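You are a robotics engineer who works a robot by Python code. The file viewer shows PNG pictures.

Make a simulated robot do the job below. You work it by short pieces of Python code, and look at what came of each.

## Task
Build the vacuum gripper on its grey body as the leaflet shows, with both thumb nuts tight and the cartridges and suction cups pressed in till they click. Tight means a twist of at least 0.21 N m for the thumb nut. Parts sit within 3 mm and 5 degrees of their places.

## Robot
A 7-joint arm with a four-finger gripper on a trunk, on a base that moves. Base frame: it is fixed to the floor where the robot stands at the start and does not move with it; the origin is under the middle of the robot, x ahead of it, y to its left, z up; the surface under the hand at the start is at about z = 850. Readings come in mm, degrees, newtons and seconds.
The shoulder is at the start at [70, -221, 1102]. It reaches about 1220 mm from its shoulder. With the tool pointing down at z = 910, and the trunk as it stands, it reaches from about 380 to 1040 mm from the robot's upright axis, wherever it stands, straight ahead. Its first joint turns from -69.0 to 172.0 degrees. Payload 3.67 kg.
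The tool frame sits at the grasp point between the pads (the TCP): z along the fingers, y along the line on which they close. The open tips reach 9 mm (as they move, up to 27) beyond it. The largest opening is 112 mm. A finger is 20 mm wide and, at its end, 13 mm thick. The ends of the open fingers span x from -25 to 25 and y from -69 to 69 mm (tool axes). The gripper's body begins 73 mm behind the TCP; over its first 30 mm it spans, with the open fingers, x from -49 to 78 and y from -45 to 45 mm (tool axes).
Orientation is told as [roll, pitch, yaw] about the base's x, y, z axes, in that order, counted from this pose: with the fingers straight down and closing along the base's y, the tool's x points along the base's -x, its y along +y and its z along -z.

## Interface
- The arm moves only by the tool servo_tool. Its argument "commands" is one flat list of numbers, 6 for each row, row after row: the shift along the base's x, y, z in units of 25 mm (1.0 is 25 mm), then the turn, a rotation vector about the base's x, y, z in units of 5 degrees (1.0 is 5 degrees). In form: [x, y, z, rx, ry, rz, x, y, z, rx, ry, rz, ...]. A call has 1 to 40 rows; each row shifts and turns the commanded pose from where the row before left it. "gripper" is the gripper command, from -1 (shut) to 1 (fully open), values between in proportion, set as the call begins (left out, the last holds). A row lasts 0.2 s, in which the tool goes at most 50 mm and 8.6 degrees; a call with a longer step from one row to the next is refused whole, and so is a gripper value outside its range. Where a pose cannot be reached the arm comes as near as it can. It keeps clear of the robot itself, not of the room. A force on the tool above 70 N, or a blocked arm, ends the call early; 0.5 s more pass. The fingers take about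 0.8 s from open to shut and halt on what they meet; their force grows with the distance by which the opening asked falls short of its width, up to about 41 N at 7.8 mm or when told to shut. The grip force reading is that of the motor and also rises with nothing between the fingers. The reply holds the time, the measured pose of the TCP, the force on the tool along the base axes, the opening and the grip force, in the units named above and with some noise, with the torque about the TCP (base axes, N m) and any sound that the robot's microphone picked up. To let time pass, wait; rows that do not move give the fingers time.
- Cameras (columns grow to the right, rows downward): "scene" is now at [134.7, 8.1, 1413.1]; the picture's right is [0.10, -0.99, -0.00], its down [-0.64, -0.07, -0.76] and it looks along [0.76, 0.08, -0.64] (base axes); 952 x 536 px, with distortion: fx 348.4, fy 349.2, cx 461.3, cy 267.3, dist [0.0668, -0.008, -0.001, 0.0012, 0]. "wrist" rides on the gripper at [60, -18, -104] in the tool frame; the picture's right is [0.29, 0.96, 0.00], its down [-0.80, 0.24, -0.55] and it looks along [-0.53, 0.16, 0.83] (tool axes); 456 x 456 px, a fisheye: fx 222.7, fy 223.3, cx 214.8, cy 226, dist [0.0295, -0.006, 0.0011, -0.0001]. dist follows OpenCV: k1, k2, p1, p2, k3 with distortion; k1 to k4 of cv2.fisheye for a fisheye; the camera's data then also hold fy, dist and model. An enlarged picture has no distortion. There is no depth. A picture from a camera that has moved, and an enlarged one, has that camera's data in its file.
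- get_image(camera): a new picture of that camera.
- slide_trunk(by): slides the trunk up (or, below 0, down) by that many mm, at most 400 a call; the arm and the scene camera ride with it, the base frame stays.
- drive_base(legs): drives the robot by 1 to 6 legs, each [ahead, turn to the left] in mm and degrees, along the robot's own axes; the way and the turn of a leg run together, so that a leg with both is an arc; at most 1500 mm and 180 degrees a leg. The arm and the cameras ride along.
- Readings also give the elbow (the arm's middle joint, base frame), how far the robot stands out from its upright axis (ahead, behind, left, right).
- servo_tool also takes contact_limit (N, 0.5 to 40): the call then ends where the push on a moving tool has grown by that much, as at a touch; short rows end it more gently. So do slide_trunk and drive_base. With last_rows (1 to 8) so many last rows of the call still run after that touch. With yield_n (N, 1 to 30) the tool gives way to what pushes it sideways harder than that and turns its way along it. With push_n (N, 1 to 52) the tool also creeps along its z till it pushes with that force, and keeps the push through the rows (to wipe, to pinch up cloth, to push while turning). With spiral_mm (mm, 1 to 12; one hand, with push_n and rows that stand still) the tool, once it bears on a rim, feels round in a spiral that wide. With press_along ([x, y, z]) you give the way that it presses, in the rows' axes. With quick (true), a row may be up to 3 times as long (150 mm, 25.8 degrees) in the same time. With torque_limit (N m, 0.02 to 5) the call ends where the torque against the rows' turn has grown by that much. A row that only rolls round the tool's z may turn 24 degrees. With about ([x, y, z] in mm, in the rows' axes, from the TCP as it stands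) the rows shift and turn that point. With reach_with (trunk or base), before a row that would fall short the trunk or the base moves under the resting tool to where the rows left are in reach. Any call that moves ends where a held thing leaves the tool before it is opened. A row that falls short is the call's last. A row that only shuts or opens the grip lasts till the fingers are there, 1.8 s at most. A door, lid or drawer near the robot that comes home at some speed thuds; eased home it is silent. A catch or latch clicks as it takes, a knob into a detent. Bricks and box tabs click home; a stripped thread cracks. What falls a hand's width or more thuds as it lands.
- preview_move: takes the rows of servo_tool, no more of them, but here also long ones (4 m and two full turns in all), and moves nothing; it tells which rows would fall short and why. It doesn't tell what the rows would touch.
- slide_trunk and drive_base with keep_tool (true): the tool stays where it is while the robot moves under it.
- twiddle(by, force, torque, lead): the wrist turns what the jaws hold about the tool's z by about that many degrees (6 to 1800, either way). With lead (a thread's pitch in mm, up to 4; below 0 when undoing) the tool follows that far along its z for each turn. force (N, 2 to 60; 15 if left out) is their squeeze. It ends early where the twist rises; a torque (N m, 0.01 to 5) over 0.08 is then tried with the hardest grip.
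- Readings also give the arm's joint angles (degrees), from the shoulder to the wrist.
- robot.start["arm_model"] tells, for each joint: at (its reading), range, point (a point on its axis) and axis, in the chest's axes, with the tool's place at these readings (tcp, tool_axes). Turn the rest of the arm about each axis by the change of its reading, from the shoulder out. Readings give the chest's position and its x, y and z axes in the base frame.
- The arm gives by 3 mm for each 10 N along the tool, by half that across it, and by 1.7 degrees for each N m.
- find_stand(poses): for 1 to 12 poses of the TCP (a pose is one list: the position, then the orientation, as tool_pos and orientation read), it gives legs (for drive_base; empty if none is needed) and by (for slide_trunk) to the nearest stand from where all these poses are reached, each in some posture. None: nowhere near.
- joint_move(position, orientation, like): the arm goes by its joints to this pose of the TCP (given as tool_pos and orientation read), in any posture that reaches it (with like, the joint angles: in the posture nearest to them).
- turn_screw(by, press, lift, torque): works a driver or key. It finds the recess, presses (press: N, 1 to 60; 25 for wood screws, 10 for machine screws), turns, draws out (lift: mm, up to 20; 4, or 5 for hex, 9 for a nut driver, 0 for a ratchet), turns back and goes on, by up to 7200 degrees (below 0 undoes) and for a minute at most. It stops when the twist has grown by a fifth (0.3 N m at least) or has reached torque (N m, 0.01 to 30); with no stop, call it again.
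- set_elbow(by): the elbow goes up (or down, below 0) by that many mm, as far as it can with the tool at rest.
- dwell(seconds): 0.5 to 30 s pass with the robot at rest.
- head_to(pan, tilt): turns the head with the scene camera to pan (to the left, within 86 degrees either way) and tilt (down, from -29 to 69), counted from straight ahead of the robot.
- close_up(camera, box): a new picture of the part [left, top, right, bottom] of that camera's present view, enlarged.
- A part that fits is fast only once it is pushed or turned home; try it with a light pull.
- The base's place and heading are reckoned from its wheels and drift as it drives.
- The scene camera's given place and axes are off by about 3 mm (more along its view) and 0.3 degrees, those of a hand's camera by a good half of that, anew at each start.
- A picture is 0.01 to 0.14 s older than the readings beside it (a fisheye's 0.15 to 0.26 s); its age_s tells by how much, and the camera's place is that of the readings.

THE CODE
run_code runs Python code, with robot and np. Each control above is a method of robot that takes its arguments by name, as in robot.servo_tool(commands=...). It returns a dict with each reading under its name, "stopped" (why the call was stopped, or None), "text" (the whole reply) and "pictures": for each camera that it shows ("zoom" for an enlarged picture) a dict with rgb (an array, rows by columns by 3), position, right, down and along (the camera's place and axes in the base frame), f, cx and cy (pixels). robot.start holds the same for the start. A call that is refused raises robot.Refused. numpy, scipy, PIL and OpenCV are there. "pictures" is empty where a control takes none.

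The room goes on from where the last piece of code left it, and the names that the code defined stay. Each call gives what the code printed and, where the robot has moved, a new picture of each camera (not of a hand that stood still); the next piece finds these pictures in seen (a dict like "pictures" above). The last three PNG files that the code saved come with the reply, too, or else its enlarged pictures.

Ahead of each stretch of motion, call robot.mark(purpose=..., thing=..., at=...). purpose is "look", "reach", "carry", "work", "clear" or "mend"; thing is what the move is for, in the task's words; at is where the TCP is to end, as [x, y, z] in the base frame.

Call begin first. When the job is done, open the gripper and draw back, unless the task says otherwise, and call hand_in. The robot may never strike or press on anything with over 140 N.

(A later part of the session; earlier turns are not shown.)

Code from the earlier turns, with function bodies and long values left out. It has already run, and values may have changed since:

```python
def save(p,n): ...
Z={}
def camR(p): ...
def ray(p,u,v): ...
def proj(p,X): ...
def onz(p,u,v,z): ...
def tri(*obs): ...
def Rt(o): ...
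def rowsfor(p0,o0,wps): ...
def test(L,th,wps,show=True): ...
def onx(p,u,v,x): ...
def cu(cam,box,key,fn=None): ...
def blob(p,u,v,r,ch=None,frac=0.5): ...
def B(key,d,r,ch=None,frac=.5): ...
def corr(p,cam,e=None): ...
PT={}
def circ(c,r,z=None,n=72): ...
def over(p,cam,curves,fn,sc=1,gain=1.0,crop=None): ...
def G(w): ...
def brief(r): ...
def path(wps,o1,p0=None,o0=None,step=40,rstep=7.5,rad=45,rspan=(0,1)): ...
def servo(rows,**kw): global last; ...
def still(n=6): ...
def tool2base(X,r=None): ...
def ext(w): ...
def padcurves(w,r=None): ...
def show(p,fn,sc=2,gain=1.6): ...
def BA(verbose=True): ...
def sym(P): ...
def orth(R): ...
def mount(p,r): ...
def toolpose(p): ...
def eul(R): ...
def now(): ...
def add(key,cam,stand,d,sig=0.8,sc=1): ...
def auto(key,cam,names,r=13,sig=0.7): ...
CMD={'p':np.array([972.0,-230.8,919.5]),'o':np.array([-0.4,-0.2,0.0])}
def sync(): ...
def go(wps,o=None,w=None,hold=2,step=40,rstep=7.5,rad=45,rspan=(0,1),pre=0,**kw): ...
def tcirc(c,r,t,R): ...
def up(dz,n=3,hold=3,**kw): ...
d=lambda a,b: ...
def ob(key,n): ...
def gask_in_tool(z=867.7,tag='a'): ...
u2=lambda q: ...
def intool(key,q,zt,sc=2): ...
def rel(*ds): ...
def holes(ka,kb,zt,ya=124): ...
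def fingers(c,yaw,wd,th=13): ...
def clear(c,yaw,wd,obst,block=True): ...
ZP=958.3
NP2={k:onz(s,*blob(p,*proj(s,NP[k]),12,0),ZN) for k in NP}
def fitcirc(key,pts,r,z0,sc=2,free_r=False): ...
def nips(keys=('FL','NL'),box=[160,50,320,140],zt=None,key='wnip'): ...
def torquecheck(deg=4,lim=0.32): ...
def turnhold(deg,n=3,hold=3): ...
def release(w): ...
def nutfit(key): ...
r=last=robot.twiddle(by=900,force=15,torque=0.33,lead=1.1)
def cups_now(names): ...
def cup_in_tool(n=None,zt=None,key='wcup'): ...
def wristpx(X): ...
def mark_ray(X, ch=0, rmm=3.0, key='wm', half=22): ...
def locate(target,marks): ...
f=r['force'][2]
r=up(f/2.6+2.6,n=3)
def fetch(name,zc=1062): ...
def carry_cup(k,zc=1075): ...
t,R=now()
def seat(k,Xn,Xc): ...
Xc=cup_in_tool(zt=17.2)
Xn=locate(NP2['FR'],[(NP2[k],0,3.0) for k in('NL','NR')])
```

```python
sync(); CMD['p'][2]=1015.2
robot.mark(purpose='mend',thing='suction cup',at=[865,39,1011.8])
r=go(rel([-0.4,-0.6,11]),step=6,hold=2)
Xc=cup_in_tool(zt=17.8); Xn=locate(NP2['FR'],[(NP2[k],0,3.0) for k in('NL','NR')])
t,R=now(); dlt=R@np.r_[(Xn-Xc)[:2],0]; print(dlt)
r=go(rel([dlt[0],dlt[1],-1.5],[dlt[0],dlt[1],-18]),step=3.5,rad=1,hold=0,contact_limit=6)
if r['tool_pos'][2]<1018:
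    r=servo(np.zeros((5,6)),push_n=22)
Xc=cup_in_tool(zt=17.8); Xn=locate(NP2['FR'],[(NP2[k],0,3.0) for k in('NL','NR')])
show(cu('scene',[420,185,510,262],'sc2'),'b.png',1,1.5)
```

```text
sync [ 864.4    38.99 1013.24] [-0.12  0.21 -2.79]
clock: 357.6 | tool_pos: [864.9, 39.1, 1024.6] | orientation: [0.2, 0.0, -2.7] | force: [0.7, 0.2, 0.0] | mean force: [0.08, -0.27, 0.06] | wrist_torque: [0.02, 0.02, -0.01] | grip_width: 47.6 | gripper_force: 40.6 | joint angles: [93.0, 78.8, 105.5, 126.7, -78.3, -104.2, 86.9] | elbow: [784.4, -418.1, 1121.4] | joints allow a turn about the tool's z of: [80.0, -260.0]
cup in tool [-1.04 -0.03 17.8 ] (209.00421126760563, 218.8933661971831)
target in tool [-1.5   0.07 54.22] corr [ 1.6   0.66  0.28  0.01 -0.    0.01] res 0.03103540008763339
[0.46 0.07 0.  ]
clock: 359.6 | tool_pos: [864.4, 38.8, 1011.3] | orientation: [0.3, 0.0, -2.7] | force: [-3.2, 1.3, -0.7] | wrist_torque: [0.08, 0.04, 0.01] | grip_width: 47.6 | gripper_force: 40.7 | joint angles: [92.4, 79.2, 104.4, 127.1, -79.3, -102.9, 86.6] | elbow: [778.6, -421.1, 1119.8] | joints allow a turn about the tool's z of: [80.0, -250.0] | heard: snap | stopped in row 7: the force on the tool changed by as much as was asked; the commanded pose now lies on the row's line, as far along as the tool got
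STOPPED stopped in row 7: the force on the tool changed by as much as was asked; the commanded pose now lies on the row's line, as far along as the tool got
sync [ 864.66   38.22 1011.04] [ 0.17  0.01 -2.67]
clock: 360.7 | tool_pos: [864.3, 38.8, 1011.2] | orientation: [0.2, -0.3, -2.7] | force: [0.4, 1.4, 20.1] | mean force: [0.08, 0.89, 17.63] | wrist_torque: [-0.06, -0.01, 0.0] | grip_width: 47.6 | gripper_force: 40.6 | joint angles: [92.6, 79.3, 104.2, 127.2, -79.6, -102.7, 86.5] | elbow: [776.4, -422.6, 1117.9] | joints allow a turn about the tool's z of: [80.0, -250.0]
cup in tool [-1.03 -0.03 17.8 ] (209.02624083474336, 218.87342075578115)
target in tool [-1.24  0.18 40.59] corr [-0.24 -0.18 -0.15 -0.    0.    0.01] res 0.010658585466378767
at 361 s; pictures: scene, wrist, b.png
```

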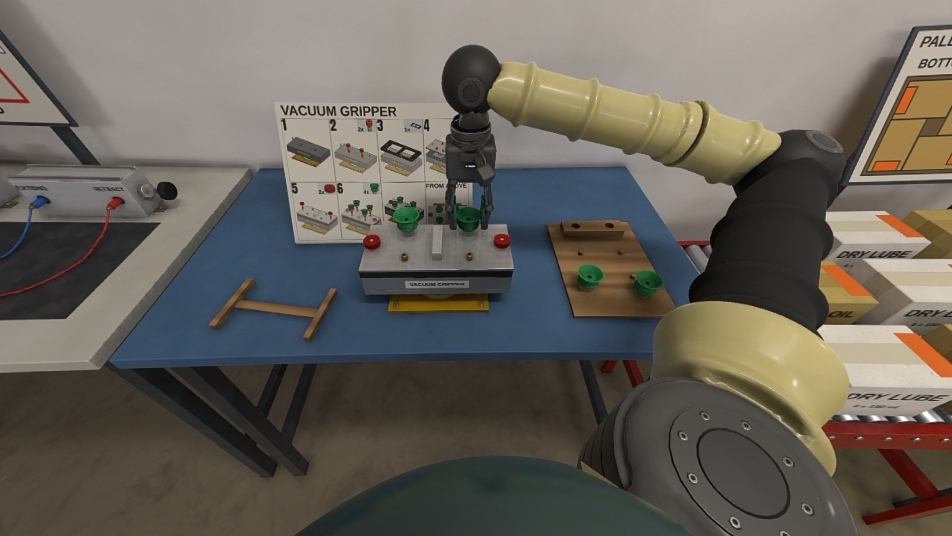

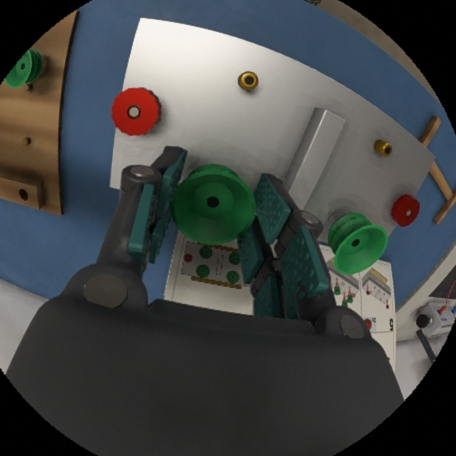

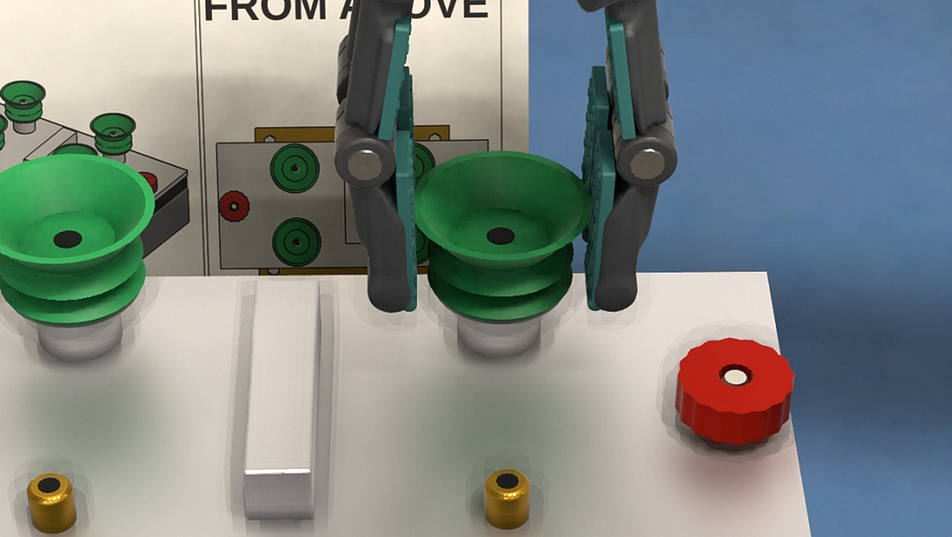

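```python
def lightpull(target=3.2):
    f=last['force'][2]; r=up(f/2.8,n=3,hold=2); f=r['mean force'][2]*0.5+r['force'][2]*0.5
    if f>-target+0.8: r=up((f+target)/2.9,n=2,hold=3)
    return r
r=lightpull()
Xn=locate(NP2['FR'],[(NP2[k],0,3.0) for k in('NL','NR')])
```

```text
clock: 361.8 | tool_pos: [864.4, 38.9, 1011.2] | orientation: [0.2, -0.2, -2.7] | force: [-1.5, -0.6, 6.0] | mean force: [-1.11, -1.31, 5.73] | wrist_torque: [-0.01, -0.08, 0.0] | grip_width: 47.6 | gripper_force: 41.1 | joint angles: [92.9, 79.2, 103.9, 127.2, -79.5, -102.8, 86.6] | elbow: [776.0, -420.8, 1120.0] | joints allow a turn about the tool's z of: [80.0, -250.0]
clock: 362.9 | tool_pos: [864.4, 38.9, 1011.2] | orientation: [0.2, -0.2, -2.8] | force: [-3.0, -0.6, -3.6] | mean force: [-2.38, -1.09, -4.31] | wrist_torque: [0.06, -0.08, -0.01] | grip_width: 47.6 | gripper_force: 40.1 | joint angles: [93.0, 79.2, 103.8, 127.2, -79.4, -102.8, 86.7] | elbow: [776.5, -421.1, 1115.0] | joints allow a turn about the tool's z of: [80.0, -250.0]
target in tool [-1.19  0.05 40.65] corr [ 0.57  0.42  0.06 -0.   -0.   -0.03] res 0.05720267428110937
at 363 s; pictures: scene, wrist, 492_zoom.png, 494_zoom.png
```

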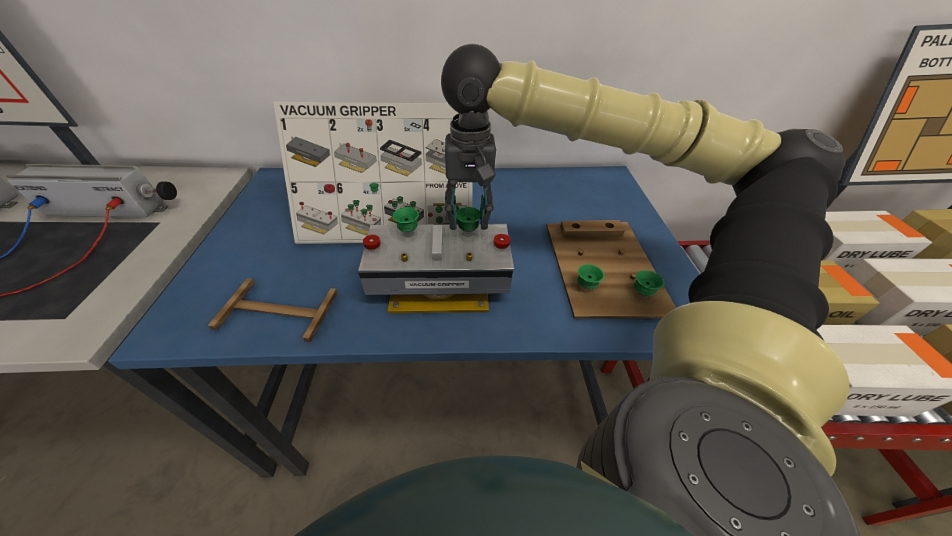

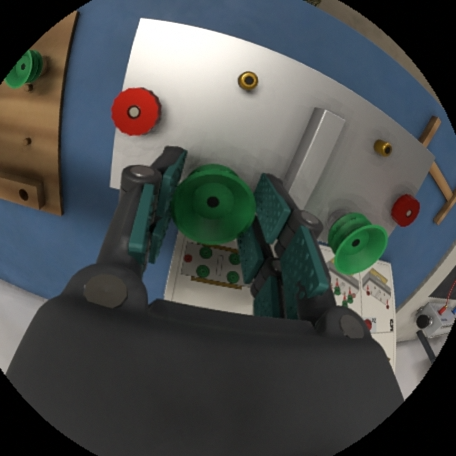

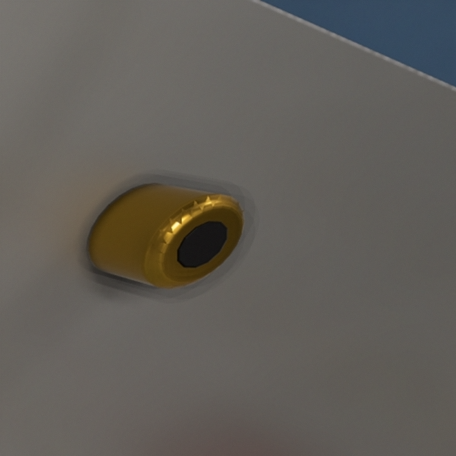

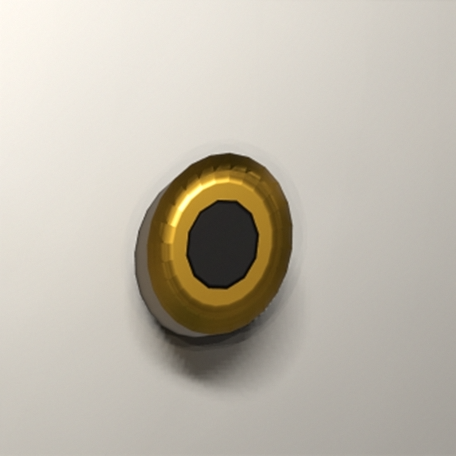

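```python
cups_now(['cupNL','cupNR'])
up(-1.5,n=1,hold=1)
fetch('cupNL'); carry_cup('NL')
Xc=cup_in_tool(zt=17.6); show(Z['wcup'],'a.png',2,1.3)
Xn=locate(NP2['NL'],[(NP2[k],0,3.0) for k in('NR',)])
cu('scene',[355,205,450,285],'sc3'); t,R=now()
over(Z['sc3'],'s',[circ(NP2['NL'],6.3,ZP),tcirc(np.r_[Xc[:2],51.8],12,t,R),tcirc(np.r_[Xc[:2],6.6],25,t,R)],'b.png',1.5,1.5)
```

```text
cupNL [0.47 0.32 0.  ]
cupNR [0.43 0.63 0.  ]
clock: 363.4 | tool_pos: [864.4, 38.8, 1011.2] | orientation: [0.2, -0.2, -2.8] | force: [-3.2, 0.2, -1.4] | wrist_torque: [0.09, -0.11, -0.08] | grip_width: 47.6 | gripper_force: 41.0 | joint angles: [93.0, 79.3, 103.8, 127.2, -79.4, -102.7, 86.6] | elbow: [776.5, -421.1, 1115.0] | joints allow a turn about the tool's z of: [80.0, -250.0]
clock: 364.2 | tool_pos: [864.8, 38.8, 1011.5] | orientation: [-0.1, -0.1, -2.3] | force: [0.5, -0.6, 0.1] | mean force: [-1.15, 0.05, -0.78] | wrist_torque: [-0.05, 0.02, 0.01] | grip_width: 63.1 | gripper_force: 0.0 | joint angles: [93.1, 79.0, 103.7, 127.1, -79.4, -103.2, 86.2] | elbow: [778.2, -421.5, 1118.4] | joints allow a turn about the tool's z of: [80.0, -250.0]
clock: 367.3 | tool_pos: [788.2, -202.8, 942.6] | orientation: [0.0, 0.0, -2.7] | force: [-0.1, 0.7, -0.4] | mean force: [0.17, 0.21, -0.47] | wrist_torque: [-0.02, -0.01, -0.01] | grip_width: 63.1 | gripper_force: 0.1 | joint angles: [95.8, 114.9, 94.6, 138.2, -84.1, -98.3, 61.0] | elbow: [508.3, -588.4, 1094.1] | joints allow a turn about the tool's z of: [110.0, -230.0]
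cup in tool [-2.3   2.21 48.15] (214.90383589821727, 181.20343211945757)
clock: 368.6 | tool_pos: [791.0, -200.1, 911.8] | orientation: [0.0, 0.1, -2.7] | force: [-0.2, 0.6, 0.9] | mean force: [-0.05, -0.05, 0.31] | wrist_torque: [-0.01, 0.0, -0.01] | grip_width: 63.1 | gripper_force: 0.0 | joint angles: [94.5, 114.8, 90.8, 138.2, -87.4, -94.6, 60.9] | elbow: [506.9, -586.7, 1095.3] | joints allow a turn about the tool's z of: [110.0, -230.0]
cup in tool [ 1.48 -0.86 17.26] (208.70380491359566, 211.12632729544035)
clock: 370.3 | tool_pos: [791.4, -200.2, 910.6] | orientation: [0.4, 0.2, -2.7] | force: [0.2, 0.8, 1.0] | mean force: [-0.26, -0.1, 0.71] | wrist_torque: [0.03, 0.04, -0.04] | grip_width: 47.0 | gripper_force: 40.5 | joint angles: [94.5, 115.0, 90.8, 138.2, -87.4, -94.5, 60.7] | elbow: [507.7, -589.9, 1092.2] | joints allow a turn about the tool's z of: [110.0, -230.0]
cup in tool [ 0.28  0.26 17.2 ] (211.37291822355076, 216.08021511689975)
clock: 374.2 | tool_pos: [795.5, 161.5, 1028.7] | orientation: [0.3, 0.2, -2.7] | force: [-0.6, 0.6, 0.0] | mean force: [0.16, 0.03, -0.9] | wrist_torque: [-0.01, 0.0, 0.0] | grip_width: 47.0 | gripper_force: 40.1 | joint angles: [100.7, 64.0, 97.4, 128.6, -75.5, -100.0, 103.5] | elbow: [848.9, -306.5, 1156.6] | joints allow a turn about the tool's z of: [70.0, -270.0]
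[ 796.12  161.19 1028.19] [ 0.12  0.04 -2.71]
cup in tool [ 0.02  0.31 17.6 ] (211.2751889848812, 216.24813714902808)
target in tool [ 0.53 -0.08 57.71] corr [ 0.24  0.07  0.01 -0.    0.    0.  ] res 0.0010748458086524693
at 374 s; pictures: scene, wrist, c.png, a.png, b.png
```

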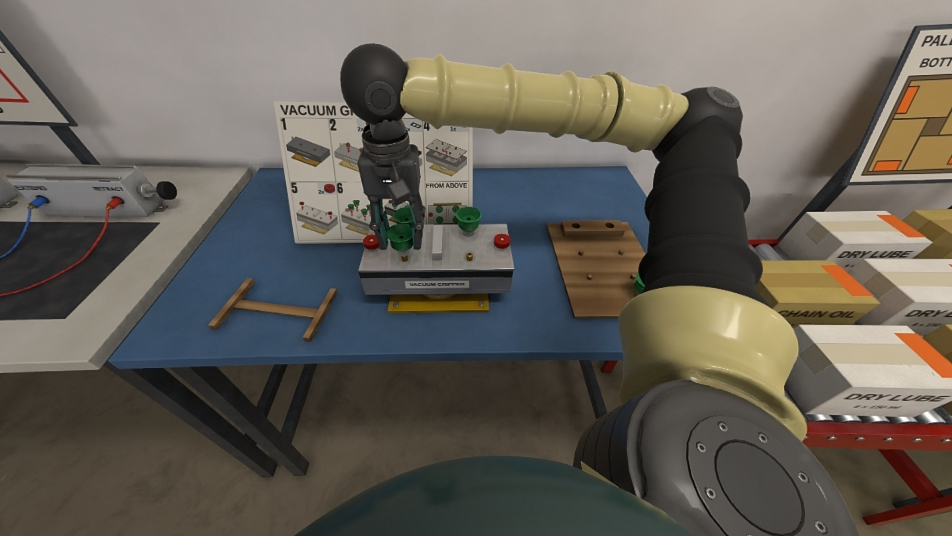

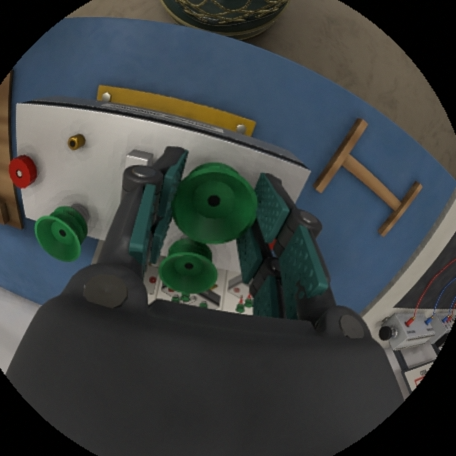

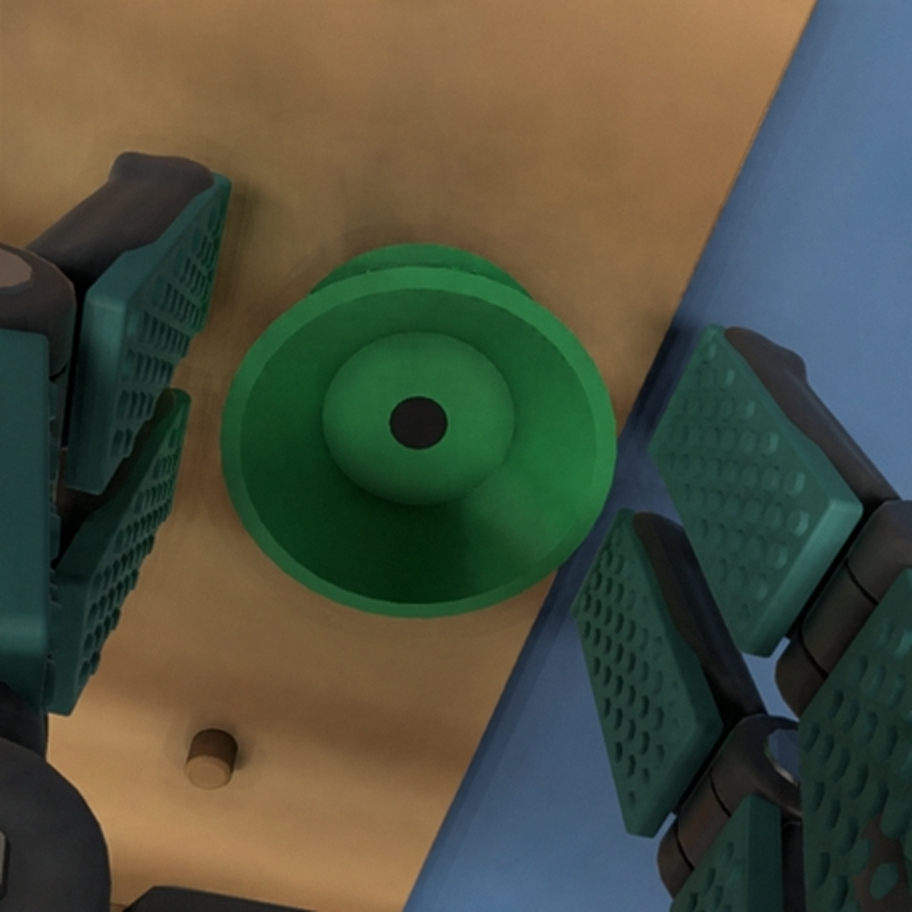

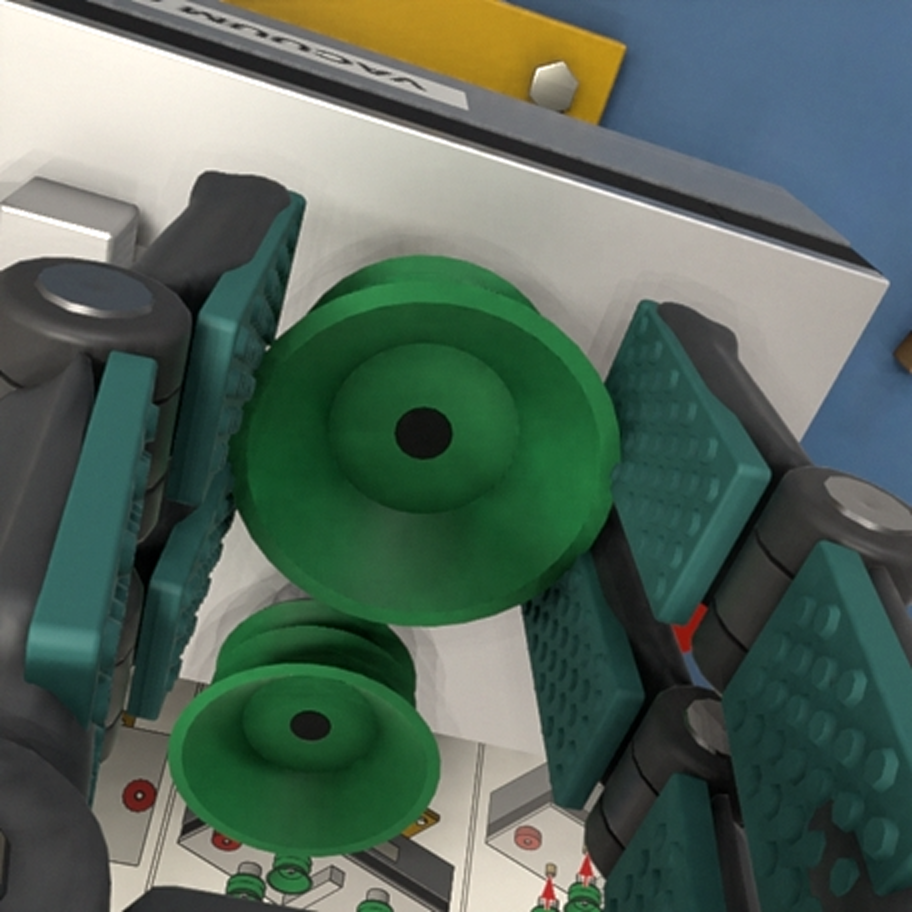

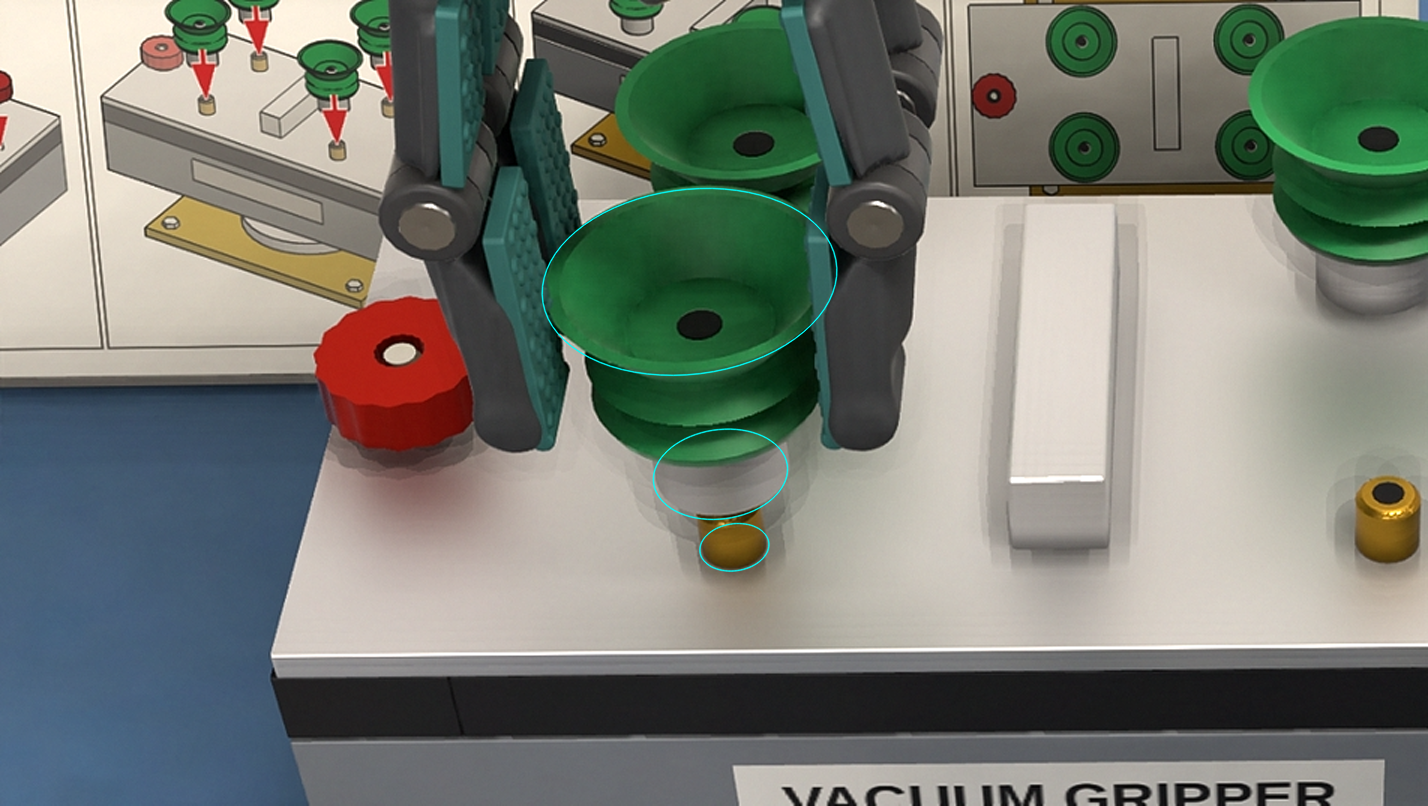

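```python
def seat(k,Xn,Xc):
    t,R=now(); dlt=R@np.r_[(Xn-Xc)[:2],0]
    robot.mark(purpose='work',thing='suction cup',at=[NP2[k][0],NP2[k][1],1011])
    r=go(rel([dlt[0],dlt[1],-3],[dlt[0],dlt[1],-22]),step=3.5,rad=1,hold=0,contact_limit=6)
    snap='snap' in r['text']
    if r['tool_pos'][2]>1018: print('NOT ENTERED'); return False
    r=servo(np.zeros((4 if snap else 7,6)),push_n=18); snap|='snap' in r['text']
    if not snap: print('NO SNAP'); return False
    r=lightpull(2.8); return 'pop' not in r['text']
ok=seat('NL',Xn,np.array([0.3,0.25,0])); print(ok)
Xc=cup_in_tool(zt=17.2); Xn=locate(NP2['NL'],[(NP2[k],0,3.0) for k in('NR',)])
show(cu('scene',[355,205,450,285],'sc3'),'b.png',1,1.5)
```

```text
clock: 375.9 | tool_pos: [797.0, 160.2, 1020.1] | orientation: [0.3, 0.2, -2.8] | force: [0.5, 0.0, -0.2] | wrist_torque: [0.0, -0.01, -0.04] | grip_width: 47.0 | gripper_force: 40.4 | joint angles: [100.5, 64.4, 96.6, 129.0, -76.1, -99.3, 103.4] | elbow: [849.8, -310.1, 1157.3] | joints allow a turn about the tool's z of: [70.0, -270.0] | stopped in row 6: the force on the tool changed by as much as was asked; the commanded pose now lies on the row's line, as far along as the tool got
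STOPPED stopped in row 6: the force on the tool changed by as much as was asked; the commanded pose now lies on the row's line, as far along as the tool got
sync [ 795.99  161.03 1020.76] [ 0.2   0.1  -2.63]
NOT ENTERED
False
cup in tool [ 0.21  0.27 17.2 ] (211.32281053544332, 216.28641881638848)
target in tool [ 0.29  1.32 50.37] corr [ 0.16  1.35  0.11 -0.    0.    0.  ] res 0.0060181368502583155
at 376 s; pictures: scene, wrist, b.png
```

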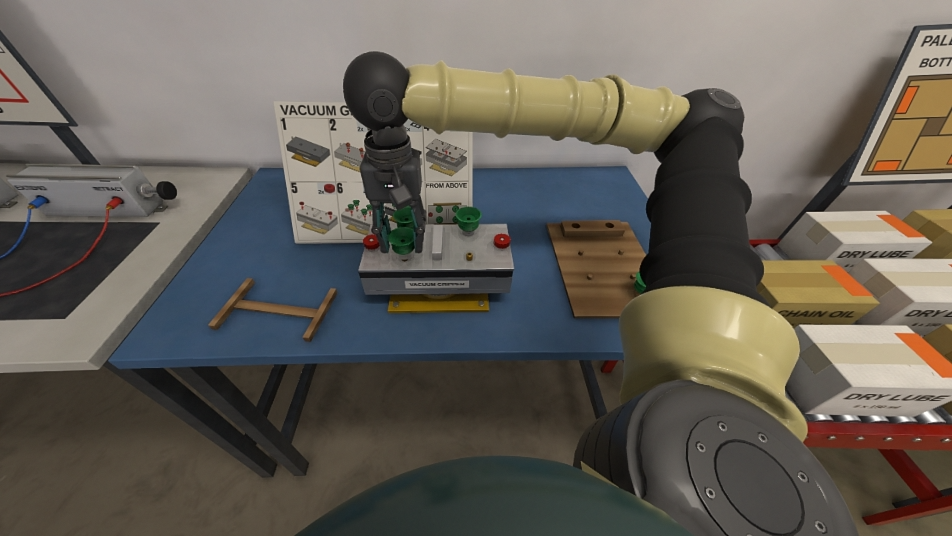

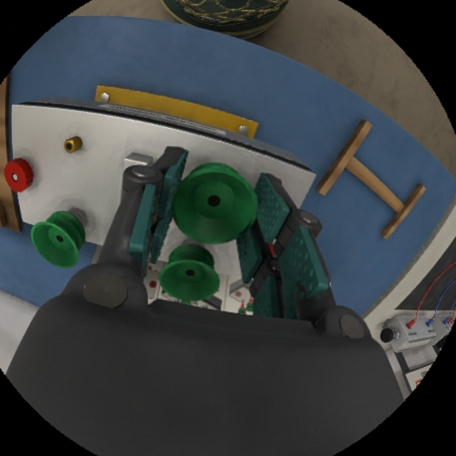

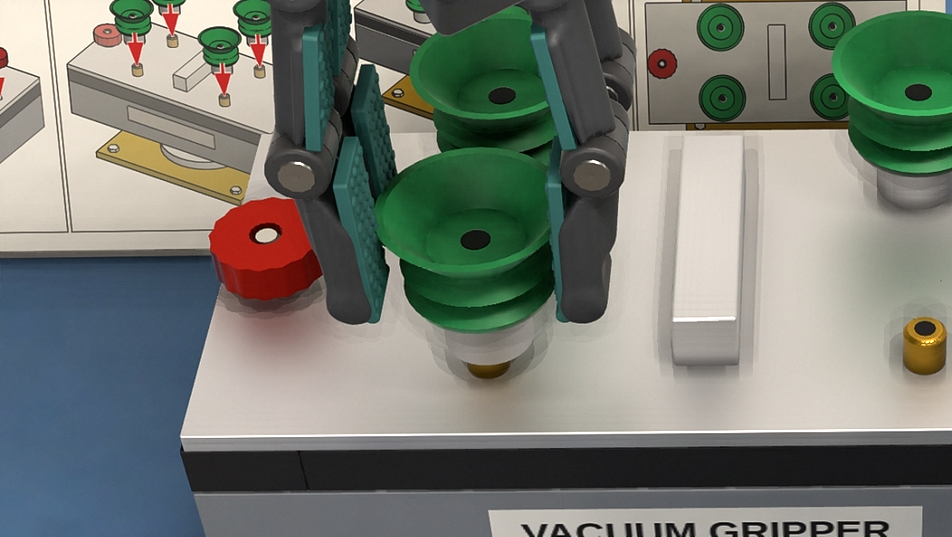

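```python
r=go(rel([0,1.0,0],[0,1.0,-13]),step=2.5,rad=0.3,hold=0,contact_limit=8)
snap='snap' in r['text']
if r['tool_pos'][2]<1017:
    r=servo(np.zeros((4 if snap else 7,6)),push_n=18); snap|='snap' in r['text']
    if snap: r=lightpull(2.8)
print(snap)
Xc=cup_in_tool(zt=17.2); Xn=locate(NP2['NL'],[(NP2[k],0,3.0) for k in('NR',)])
show(cu('scene',[355,205,450,285],'sc3'),'b.png',1,1.5)
```

```text
clock: 377.7 | tool_pos: [796.8, 161.3, 1010.4] | orientation: [0.3, 0.1, -2.8] | force: [1.3, 1.7, 4.1] | wrist_torque: [-0.01, 0.01, 0.0] | grip_width: 47.0 | gripper_force: 40.7 | joint angles: [100.0, 64.4, 95.7, 129.3, -77.1, -98.4, 103.5] | elbow: [850.2, -309.8, 1154.1] | joints allow a turn about the tool's z of: [70.0, -270.0] | heard: snap
clock: 378.7 | tool_pos: [796.8, 161.3, 1010.4] | orientation: [0.3, 0.1, -2.8] | force: [2.9, 0.8, 19.5] | mean force: [3.1, 0.4, 14.82] | wrist_torque: [-0.11, 0.07, 0.02] | grip_width: 47.0 | gripper_force: 40.7 | joint angles: [100.1, 64.4, 95.5, 129.2, -77.2, -98.3, 103.4] | elbow: [847.2, -309.7, 1151.0] | joints allow a turn about the tool's z of: [70.0, -270.0]
clock: 379.8 | tool_pos: [796.8, 161.3, 1010.4] | orientation: [0.3, 0.1, -2.8] | force: [1.2, 1.6, -1.3] | mean force: [1.68, 1.48, -0.98] | wrist_torque: [-0.01, -0.02, 0.0] | grip_width: 47.0 | gripper_force: 40.6 | joint angles: [100.5, 64.4, 95.3, 129.3, -77.0, -98.2, 103.5] | elbow: [847.0, -311.5, 1153.8] | joints allow a turn about the tool's z of: [70.0, -270.0]
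clock: 380.9 | tool_pos: [796.8, 161.3, 1010.4] | orientation: [0.3, 0.1, -2.8] | force: [1.5, 1.9, -2.6] | mean force: [1.64, 1.52, -2.26] | wrist_torque: [0.01, -0.04, -0.01] | grip_width: 47.0 | gripper_force: 41.1 | joint angles: [100.5, 64.4, 95.3, 129.3, -77.0, -98.2, 103.5] | elbow: [847.0, -311.5, 1153.8] | joints allow a turn about the tool's z of: [70.0, -270.0]
True
cup in tool [ 0.19  0.28 17.2 ] (211.34347309271666, 216.36038469850877)
target in tool [ 0.32  0.18 38.89] corr [ 0.75  0.71  0.09 -0.    0.    0.  ] res 0.003654550910511034
at 381 s; pictures: scene, wrist, b.png
```

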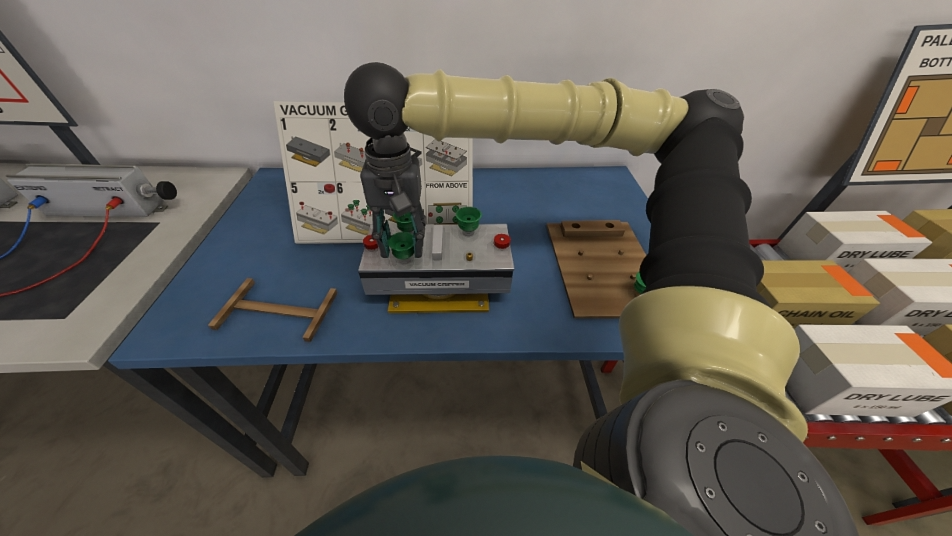

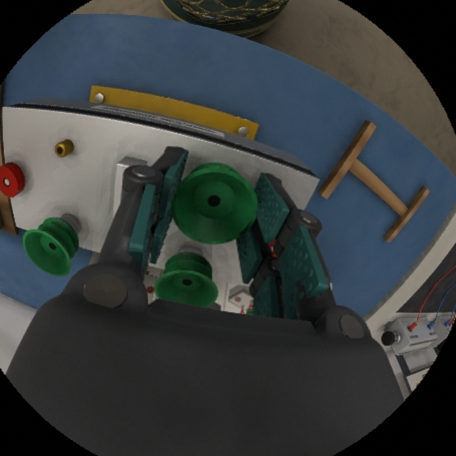

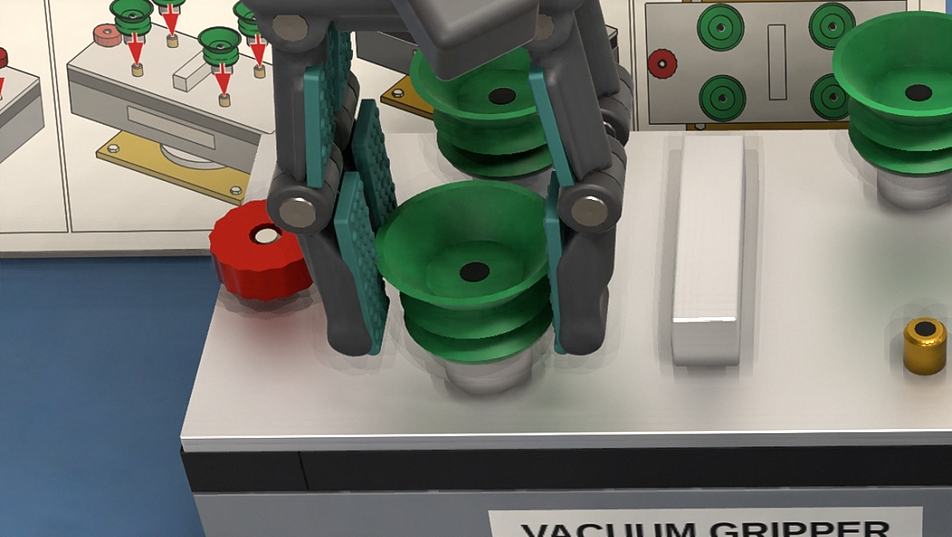

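```python
fetch('cupNR',zc=1068); carry_cup('NR')
Xc=cup_in_tool(zt=17.4); show(Z['wcup'],'a.png',2,1.3)
MK=[(NP2[k]+[0,0,22.4],1,4.0) for k in('FR','NL')]
Xn=locate(NP2['NR'],MK)
cu('scene',[425,205,520,285],'sc4'); t,R=now()
over(Z['sc4'],'s',[circ(NP2['NR'],6.3,ZP),tcirc(np.r_[Xc[:2],51.8],12,t,R),tcirc(np.r_[Xc[:2],6.6],25,t,R)],'b.png',1.5,1.5)
```

```text
clock: 381.5 | tool_pos: [794.9, 163.1, 1011.0] | orientation: [0.3, 0.1, -2.8] | force: [-0.2, -1.3, 0.2] | mean force: [0.98, 0.4, -1.02] | wrist_torque: [-0.03, 0.04, 0.01] | grip_width: 62.8 | gripper_force: 0.0 | joint angles: [100.5, 64.3, 95.3, 129.3, -76.9, -98.2, 103.6] | elbow: [850.2, -312.1, 1153.2] | joints allow a turn about the tool's z of: [70.0, -270.0]
clock: 386.1 | tool_pos: [768.4, -307.0, 941.7] | orientation: [0.1, -0.1, -2.6] | force: [1.4, 0.4, 1.0] | mean force: [0.2, -0.26, -0.36] | wrist_torque: [0.02, -0.04, 0.03] | grip_width: 62.8 | gripper_force: 0.1 | joint angles: [80.5, 128.9, 103.0, 135.3, -81.9, -89.5, 44.3] | elbow: [386.5, -598.1, 1160.7] | joints allow a turn about the tool's z of: [130.0, -210.0]
cup in tool [ 0.92  1.91 46.78] (216.90705692488262, 173.74963321596243)
clock: 387.6 | tool_pos: [766.6, -303.9, 913.0] | orientation: [0.1, -0.1, -2.6] | force: [0.3, -0.1, 1.1] | mean force: [-0.07, -0.39, -0.4] | wrist_torque: [-0.01, 0.01, -0.01] | grip_width: 62.8 | gripper_force: 0.1 | joint angles: [80.1, 128.8, 99.0, 136.0, -84.8, -86.3, 44.7] | elbow: [386.3, -599.5, 1159.3] | joints allow a turn about the tool's z of: [130.0, -210.0]
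cup in tool [-0.06 -0.06 18.  ] (209.92423119165295, 215.4813975837452)
clock: 389.6 | tool_pos: [767.7, -305.6, 912.7] | orientation: [0.4, -0.1, -2.6] | force: [-0.3, 1.0, 1.5] | mean force: [-0.68, 0.75, 1.76] | wrist_torque: [0.03, 0.0, -0.01] | grip_width: 47.7 | gripper_force: 40.5 | joint angles: [80.1, 128.8, 99.2, 135.7, -84.5, -86.4, 44.5] | elbow: [386.3, -599.5, 1159.3] | joints allow a turn about the tool's z of: [130.0, -210.0]
cup in tool [ 0.11 -0.15 17.2 ] (209.76825526404684, 216.1961631573021)
clock: 393.5 | tool_pos: [788.9, 39.7, 1030.4] | orientation: [-0.1, 0.0, -2.7] | force: [0.2, 0.0, -0.4] | mean force: [0.2, 0.05, -0.27] | wrist_torque: [0.02, -0.01, 0.0] | grip_width: 47.7 | gripper_force: 40.2 | joint angles: [78.5, 78.0, 124.3, 135.4, -74.9, -107.8, 96.4] | elbow: [783.4, -415.1, 1099.0] | joints allow a turn about the tool's z of: [70.0, -270.0]
[ 789.94   39.23 1030.13] [-0.13 -0.07 -2.52]
cup in tool [-0.02 -0.14 17.4 ] (209.65844292030383, 216.29796791746966)
target in tool [-0.17  2.5  59.6 ] corr [-0.06  0.34 -0.03  0.01 -0.01 -0.02] res 0.021847163426258476
at 394 s; pictures: scene, wrist, c.png, a.png, b.png
```

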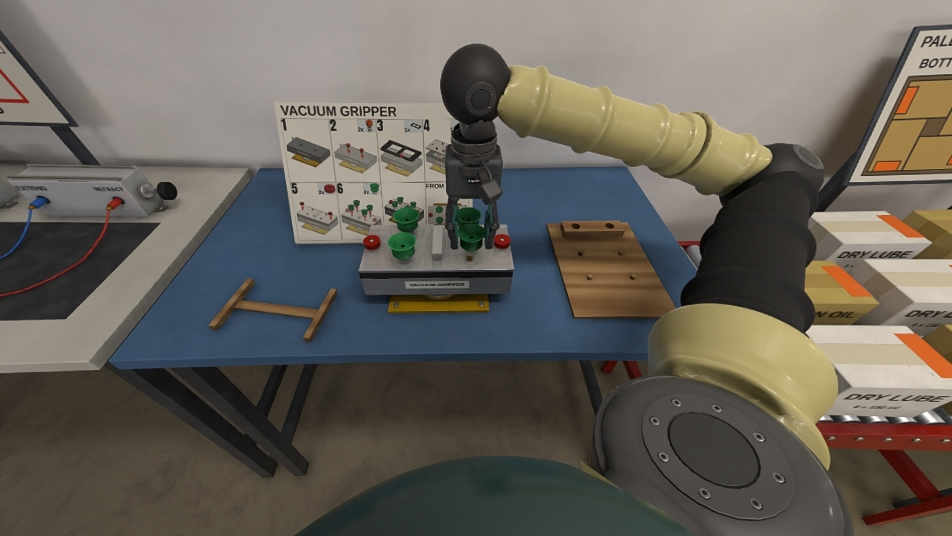

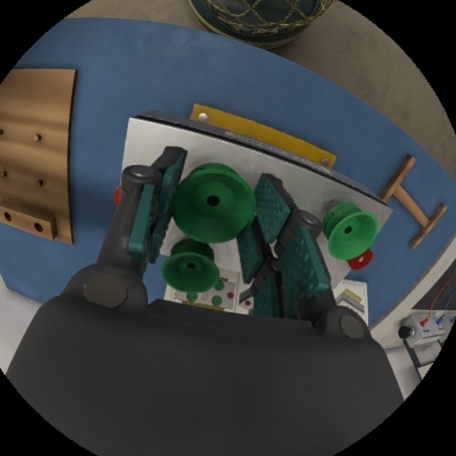

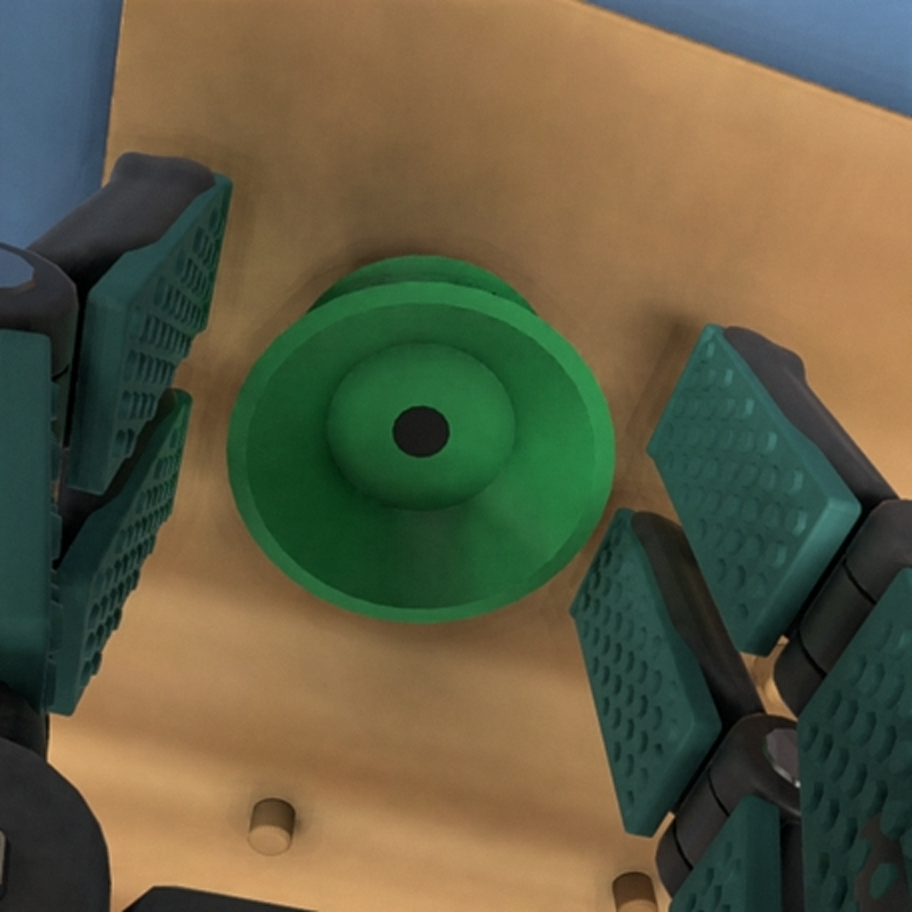

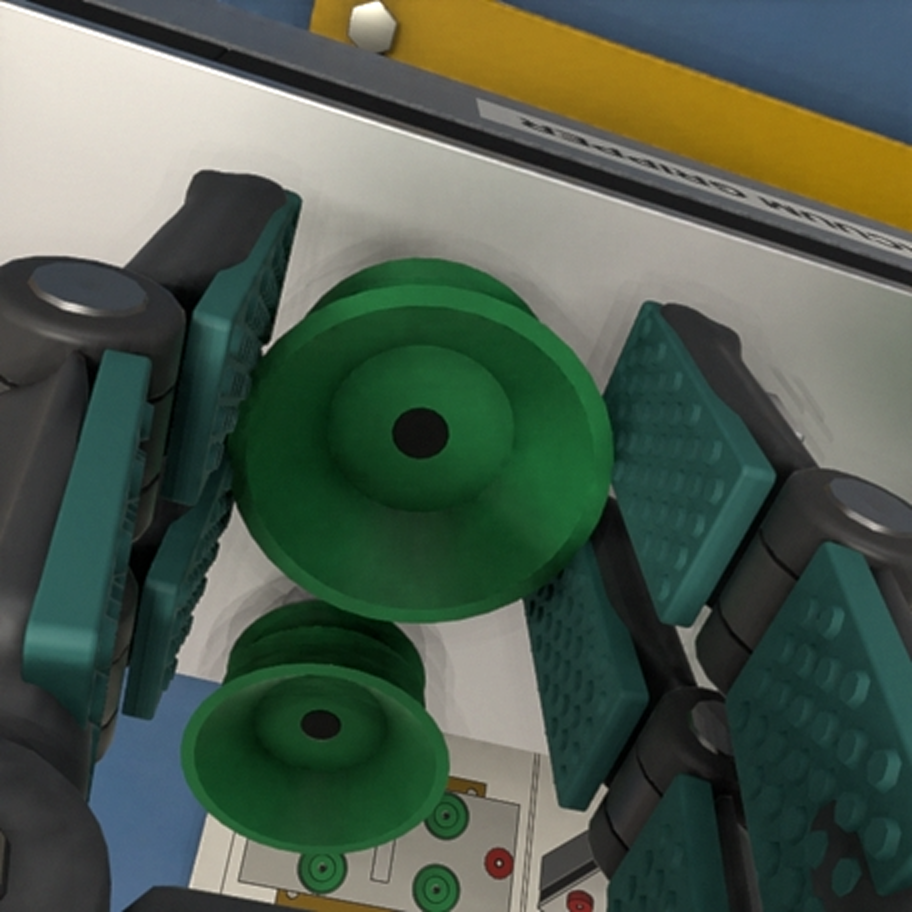

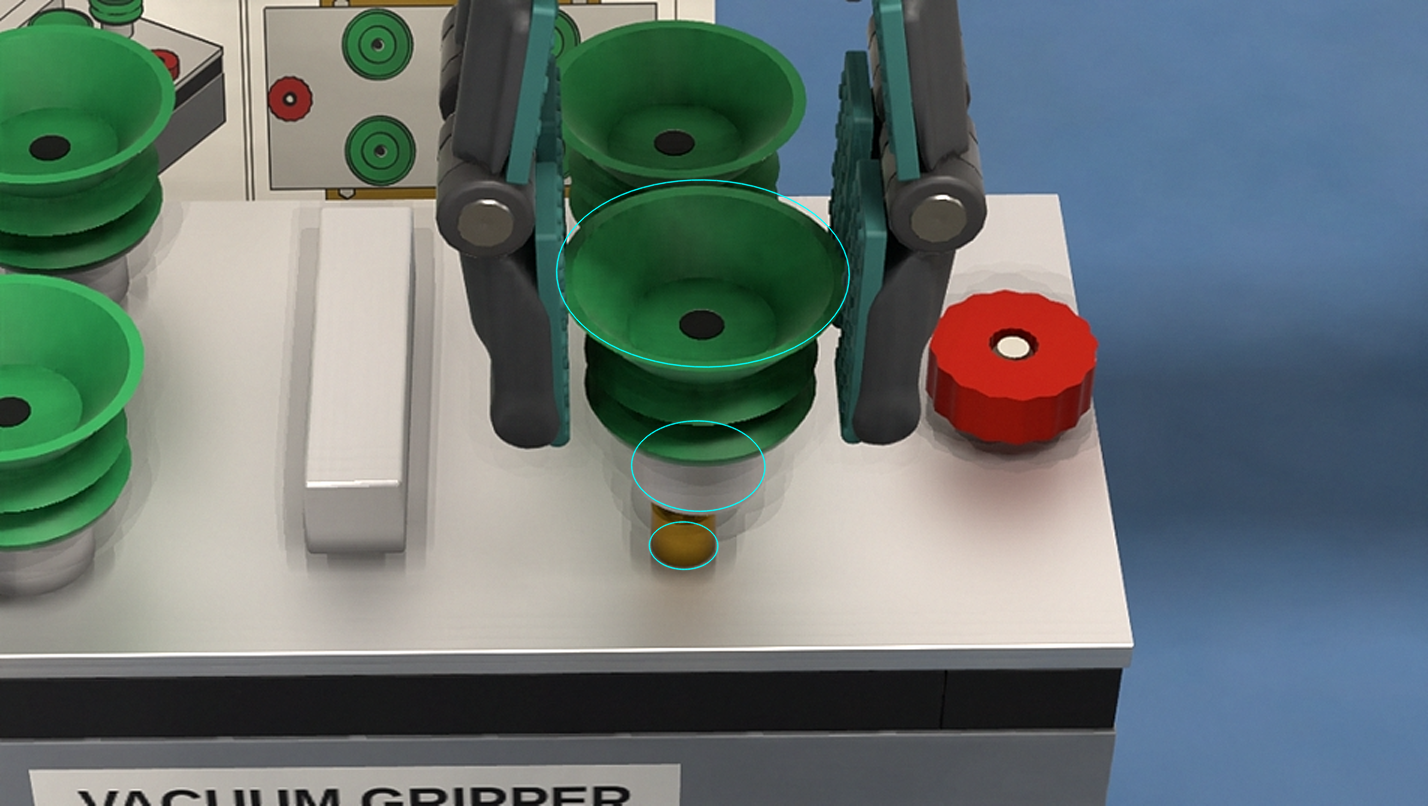

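```python
ok=seat('NR',Xn,np.array([-0.1,0.0,0])); print(ok)
Xc=cup_in_tool(zt=17.8); Xn=locate(NP2['NR'],MK)
show(cu('scene',[425,205,520,285],'sc4'),'b.png',1,1.5)
```

```text
clock: 395.2 | tool_pos: [790.5, 42.4, 1020.7] | orientation: [-0.2, 0.1, -2.7] | force: [-3.2, -1.6, -1.1] | wrist_torque: [-0.12, 0.15, -0.01] | grip_width: 47.7 | gripper_force: 40.3 | joint angles: [81.7, 78.4, 119.0, 135.6, -75.7, -105.9, 96.1] | elbow: [778.2, -418.2, 1105.3] | joints allow a turn about the tool's z of: [70.0, -270.0] | stopped in row 6: the force on the tool changed by as much as was asked; the commanded pose now lies on the row's line, as far along as the tool got
STOPPED stopped in row 6: the force on the tool changed by as much as was asked; the commanded pose now lies on the row's line, as far along as the tool got
sync [ 790.09   42.58 1021.18] [-0.33  0.12 -2.52]
NOT ENTERED
False
cup in tool [-0.19 -0.08 17.8 ] (209.70550703266787, 216.20131011796732)
target in tool [ 0.05 -0.02 50.68] corr [ 0.36  1.03 -0.    0.03 -0.02 -0.04] res 0.06171569760743978
at 395 s; pictures: scene, wrist, b.png
```

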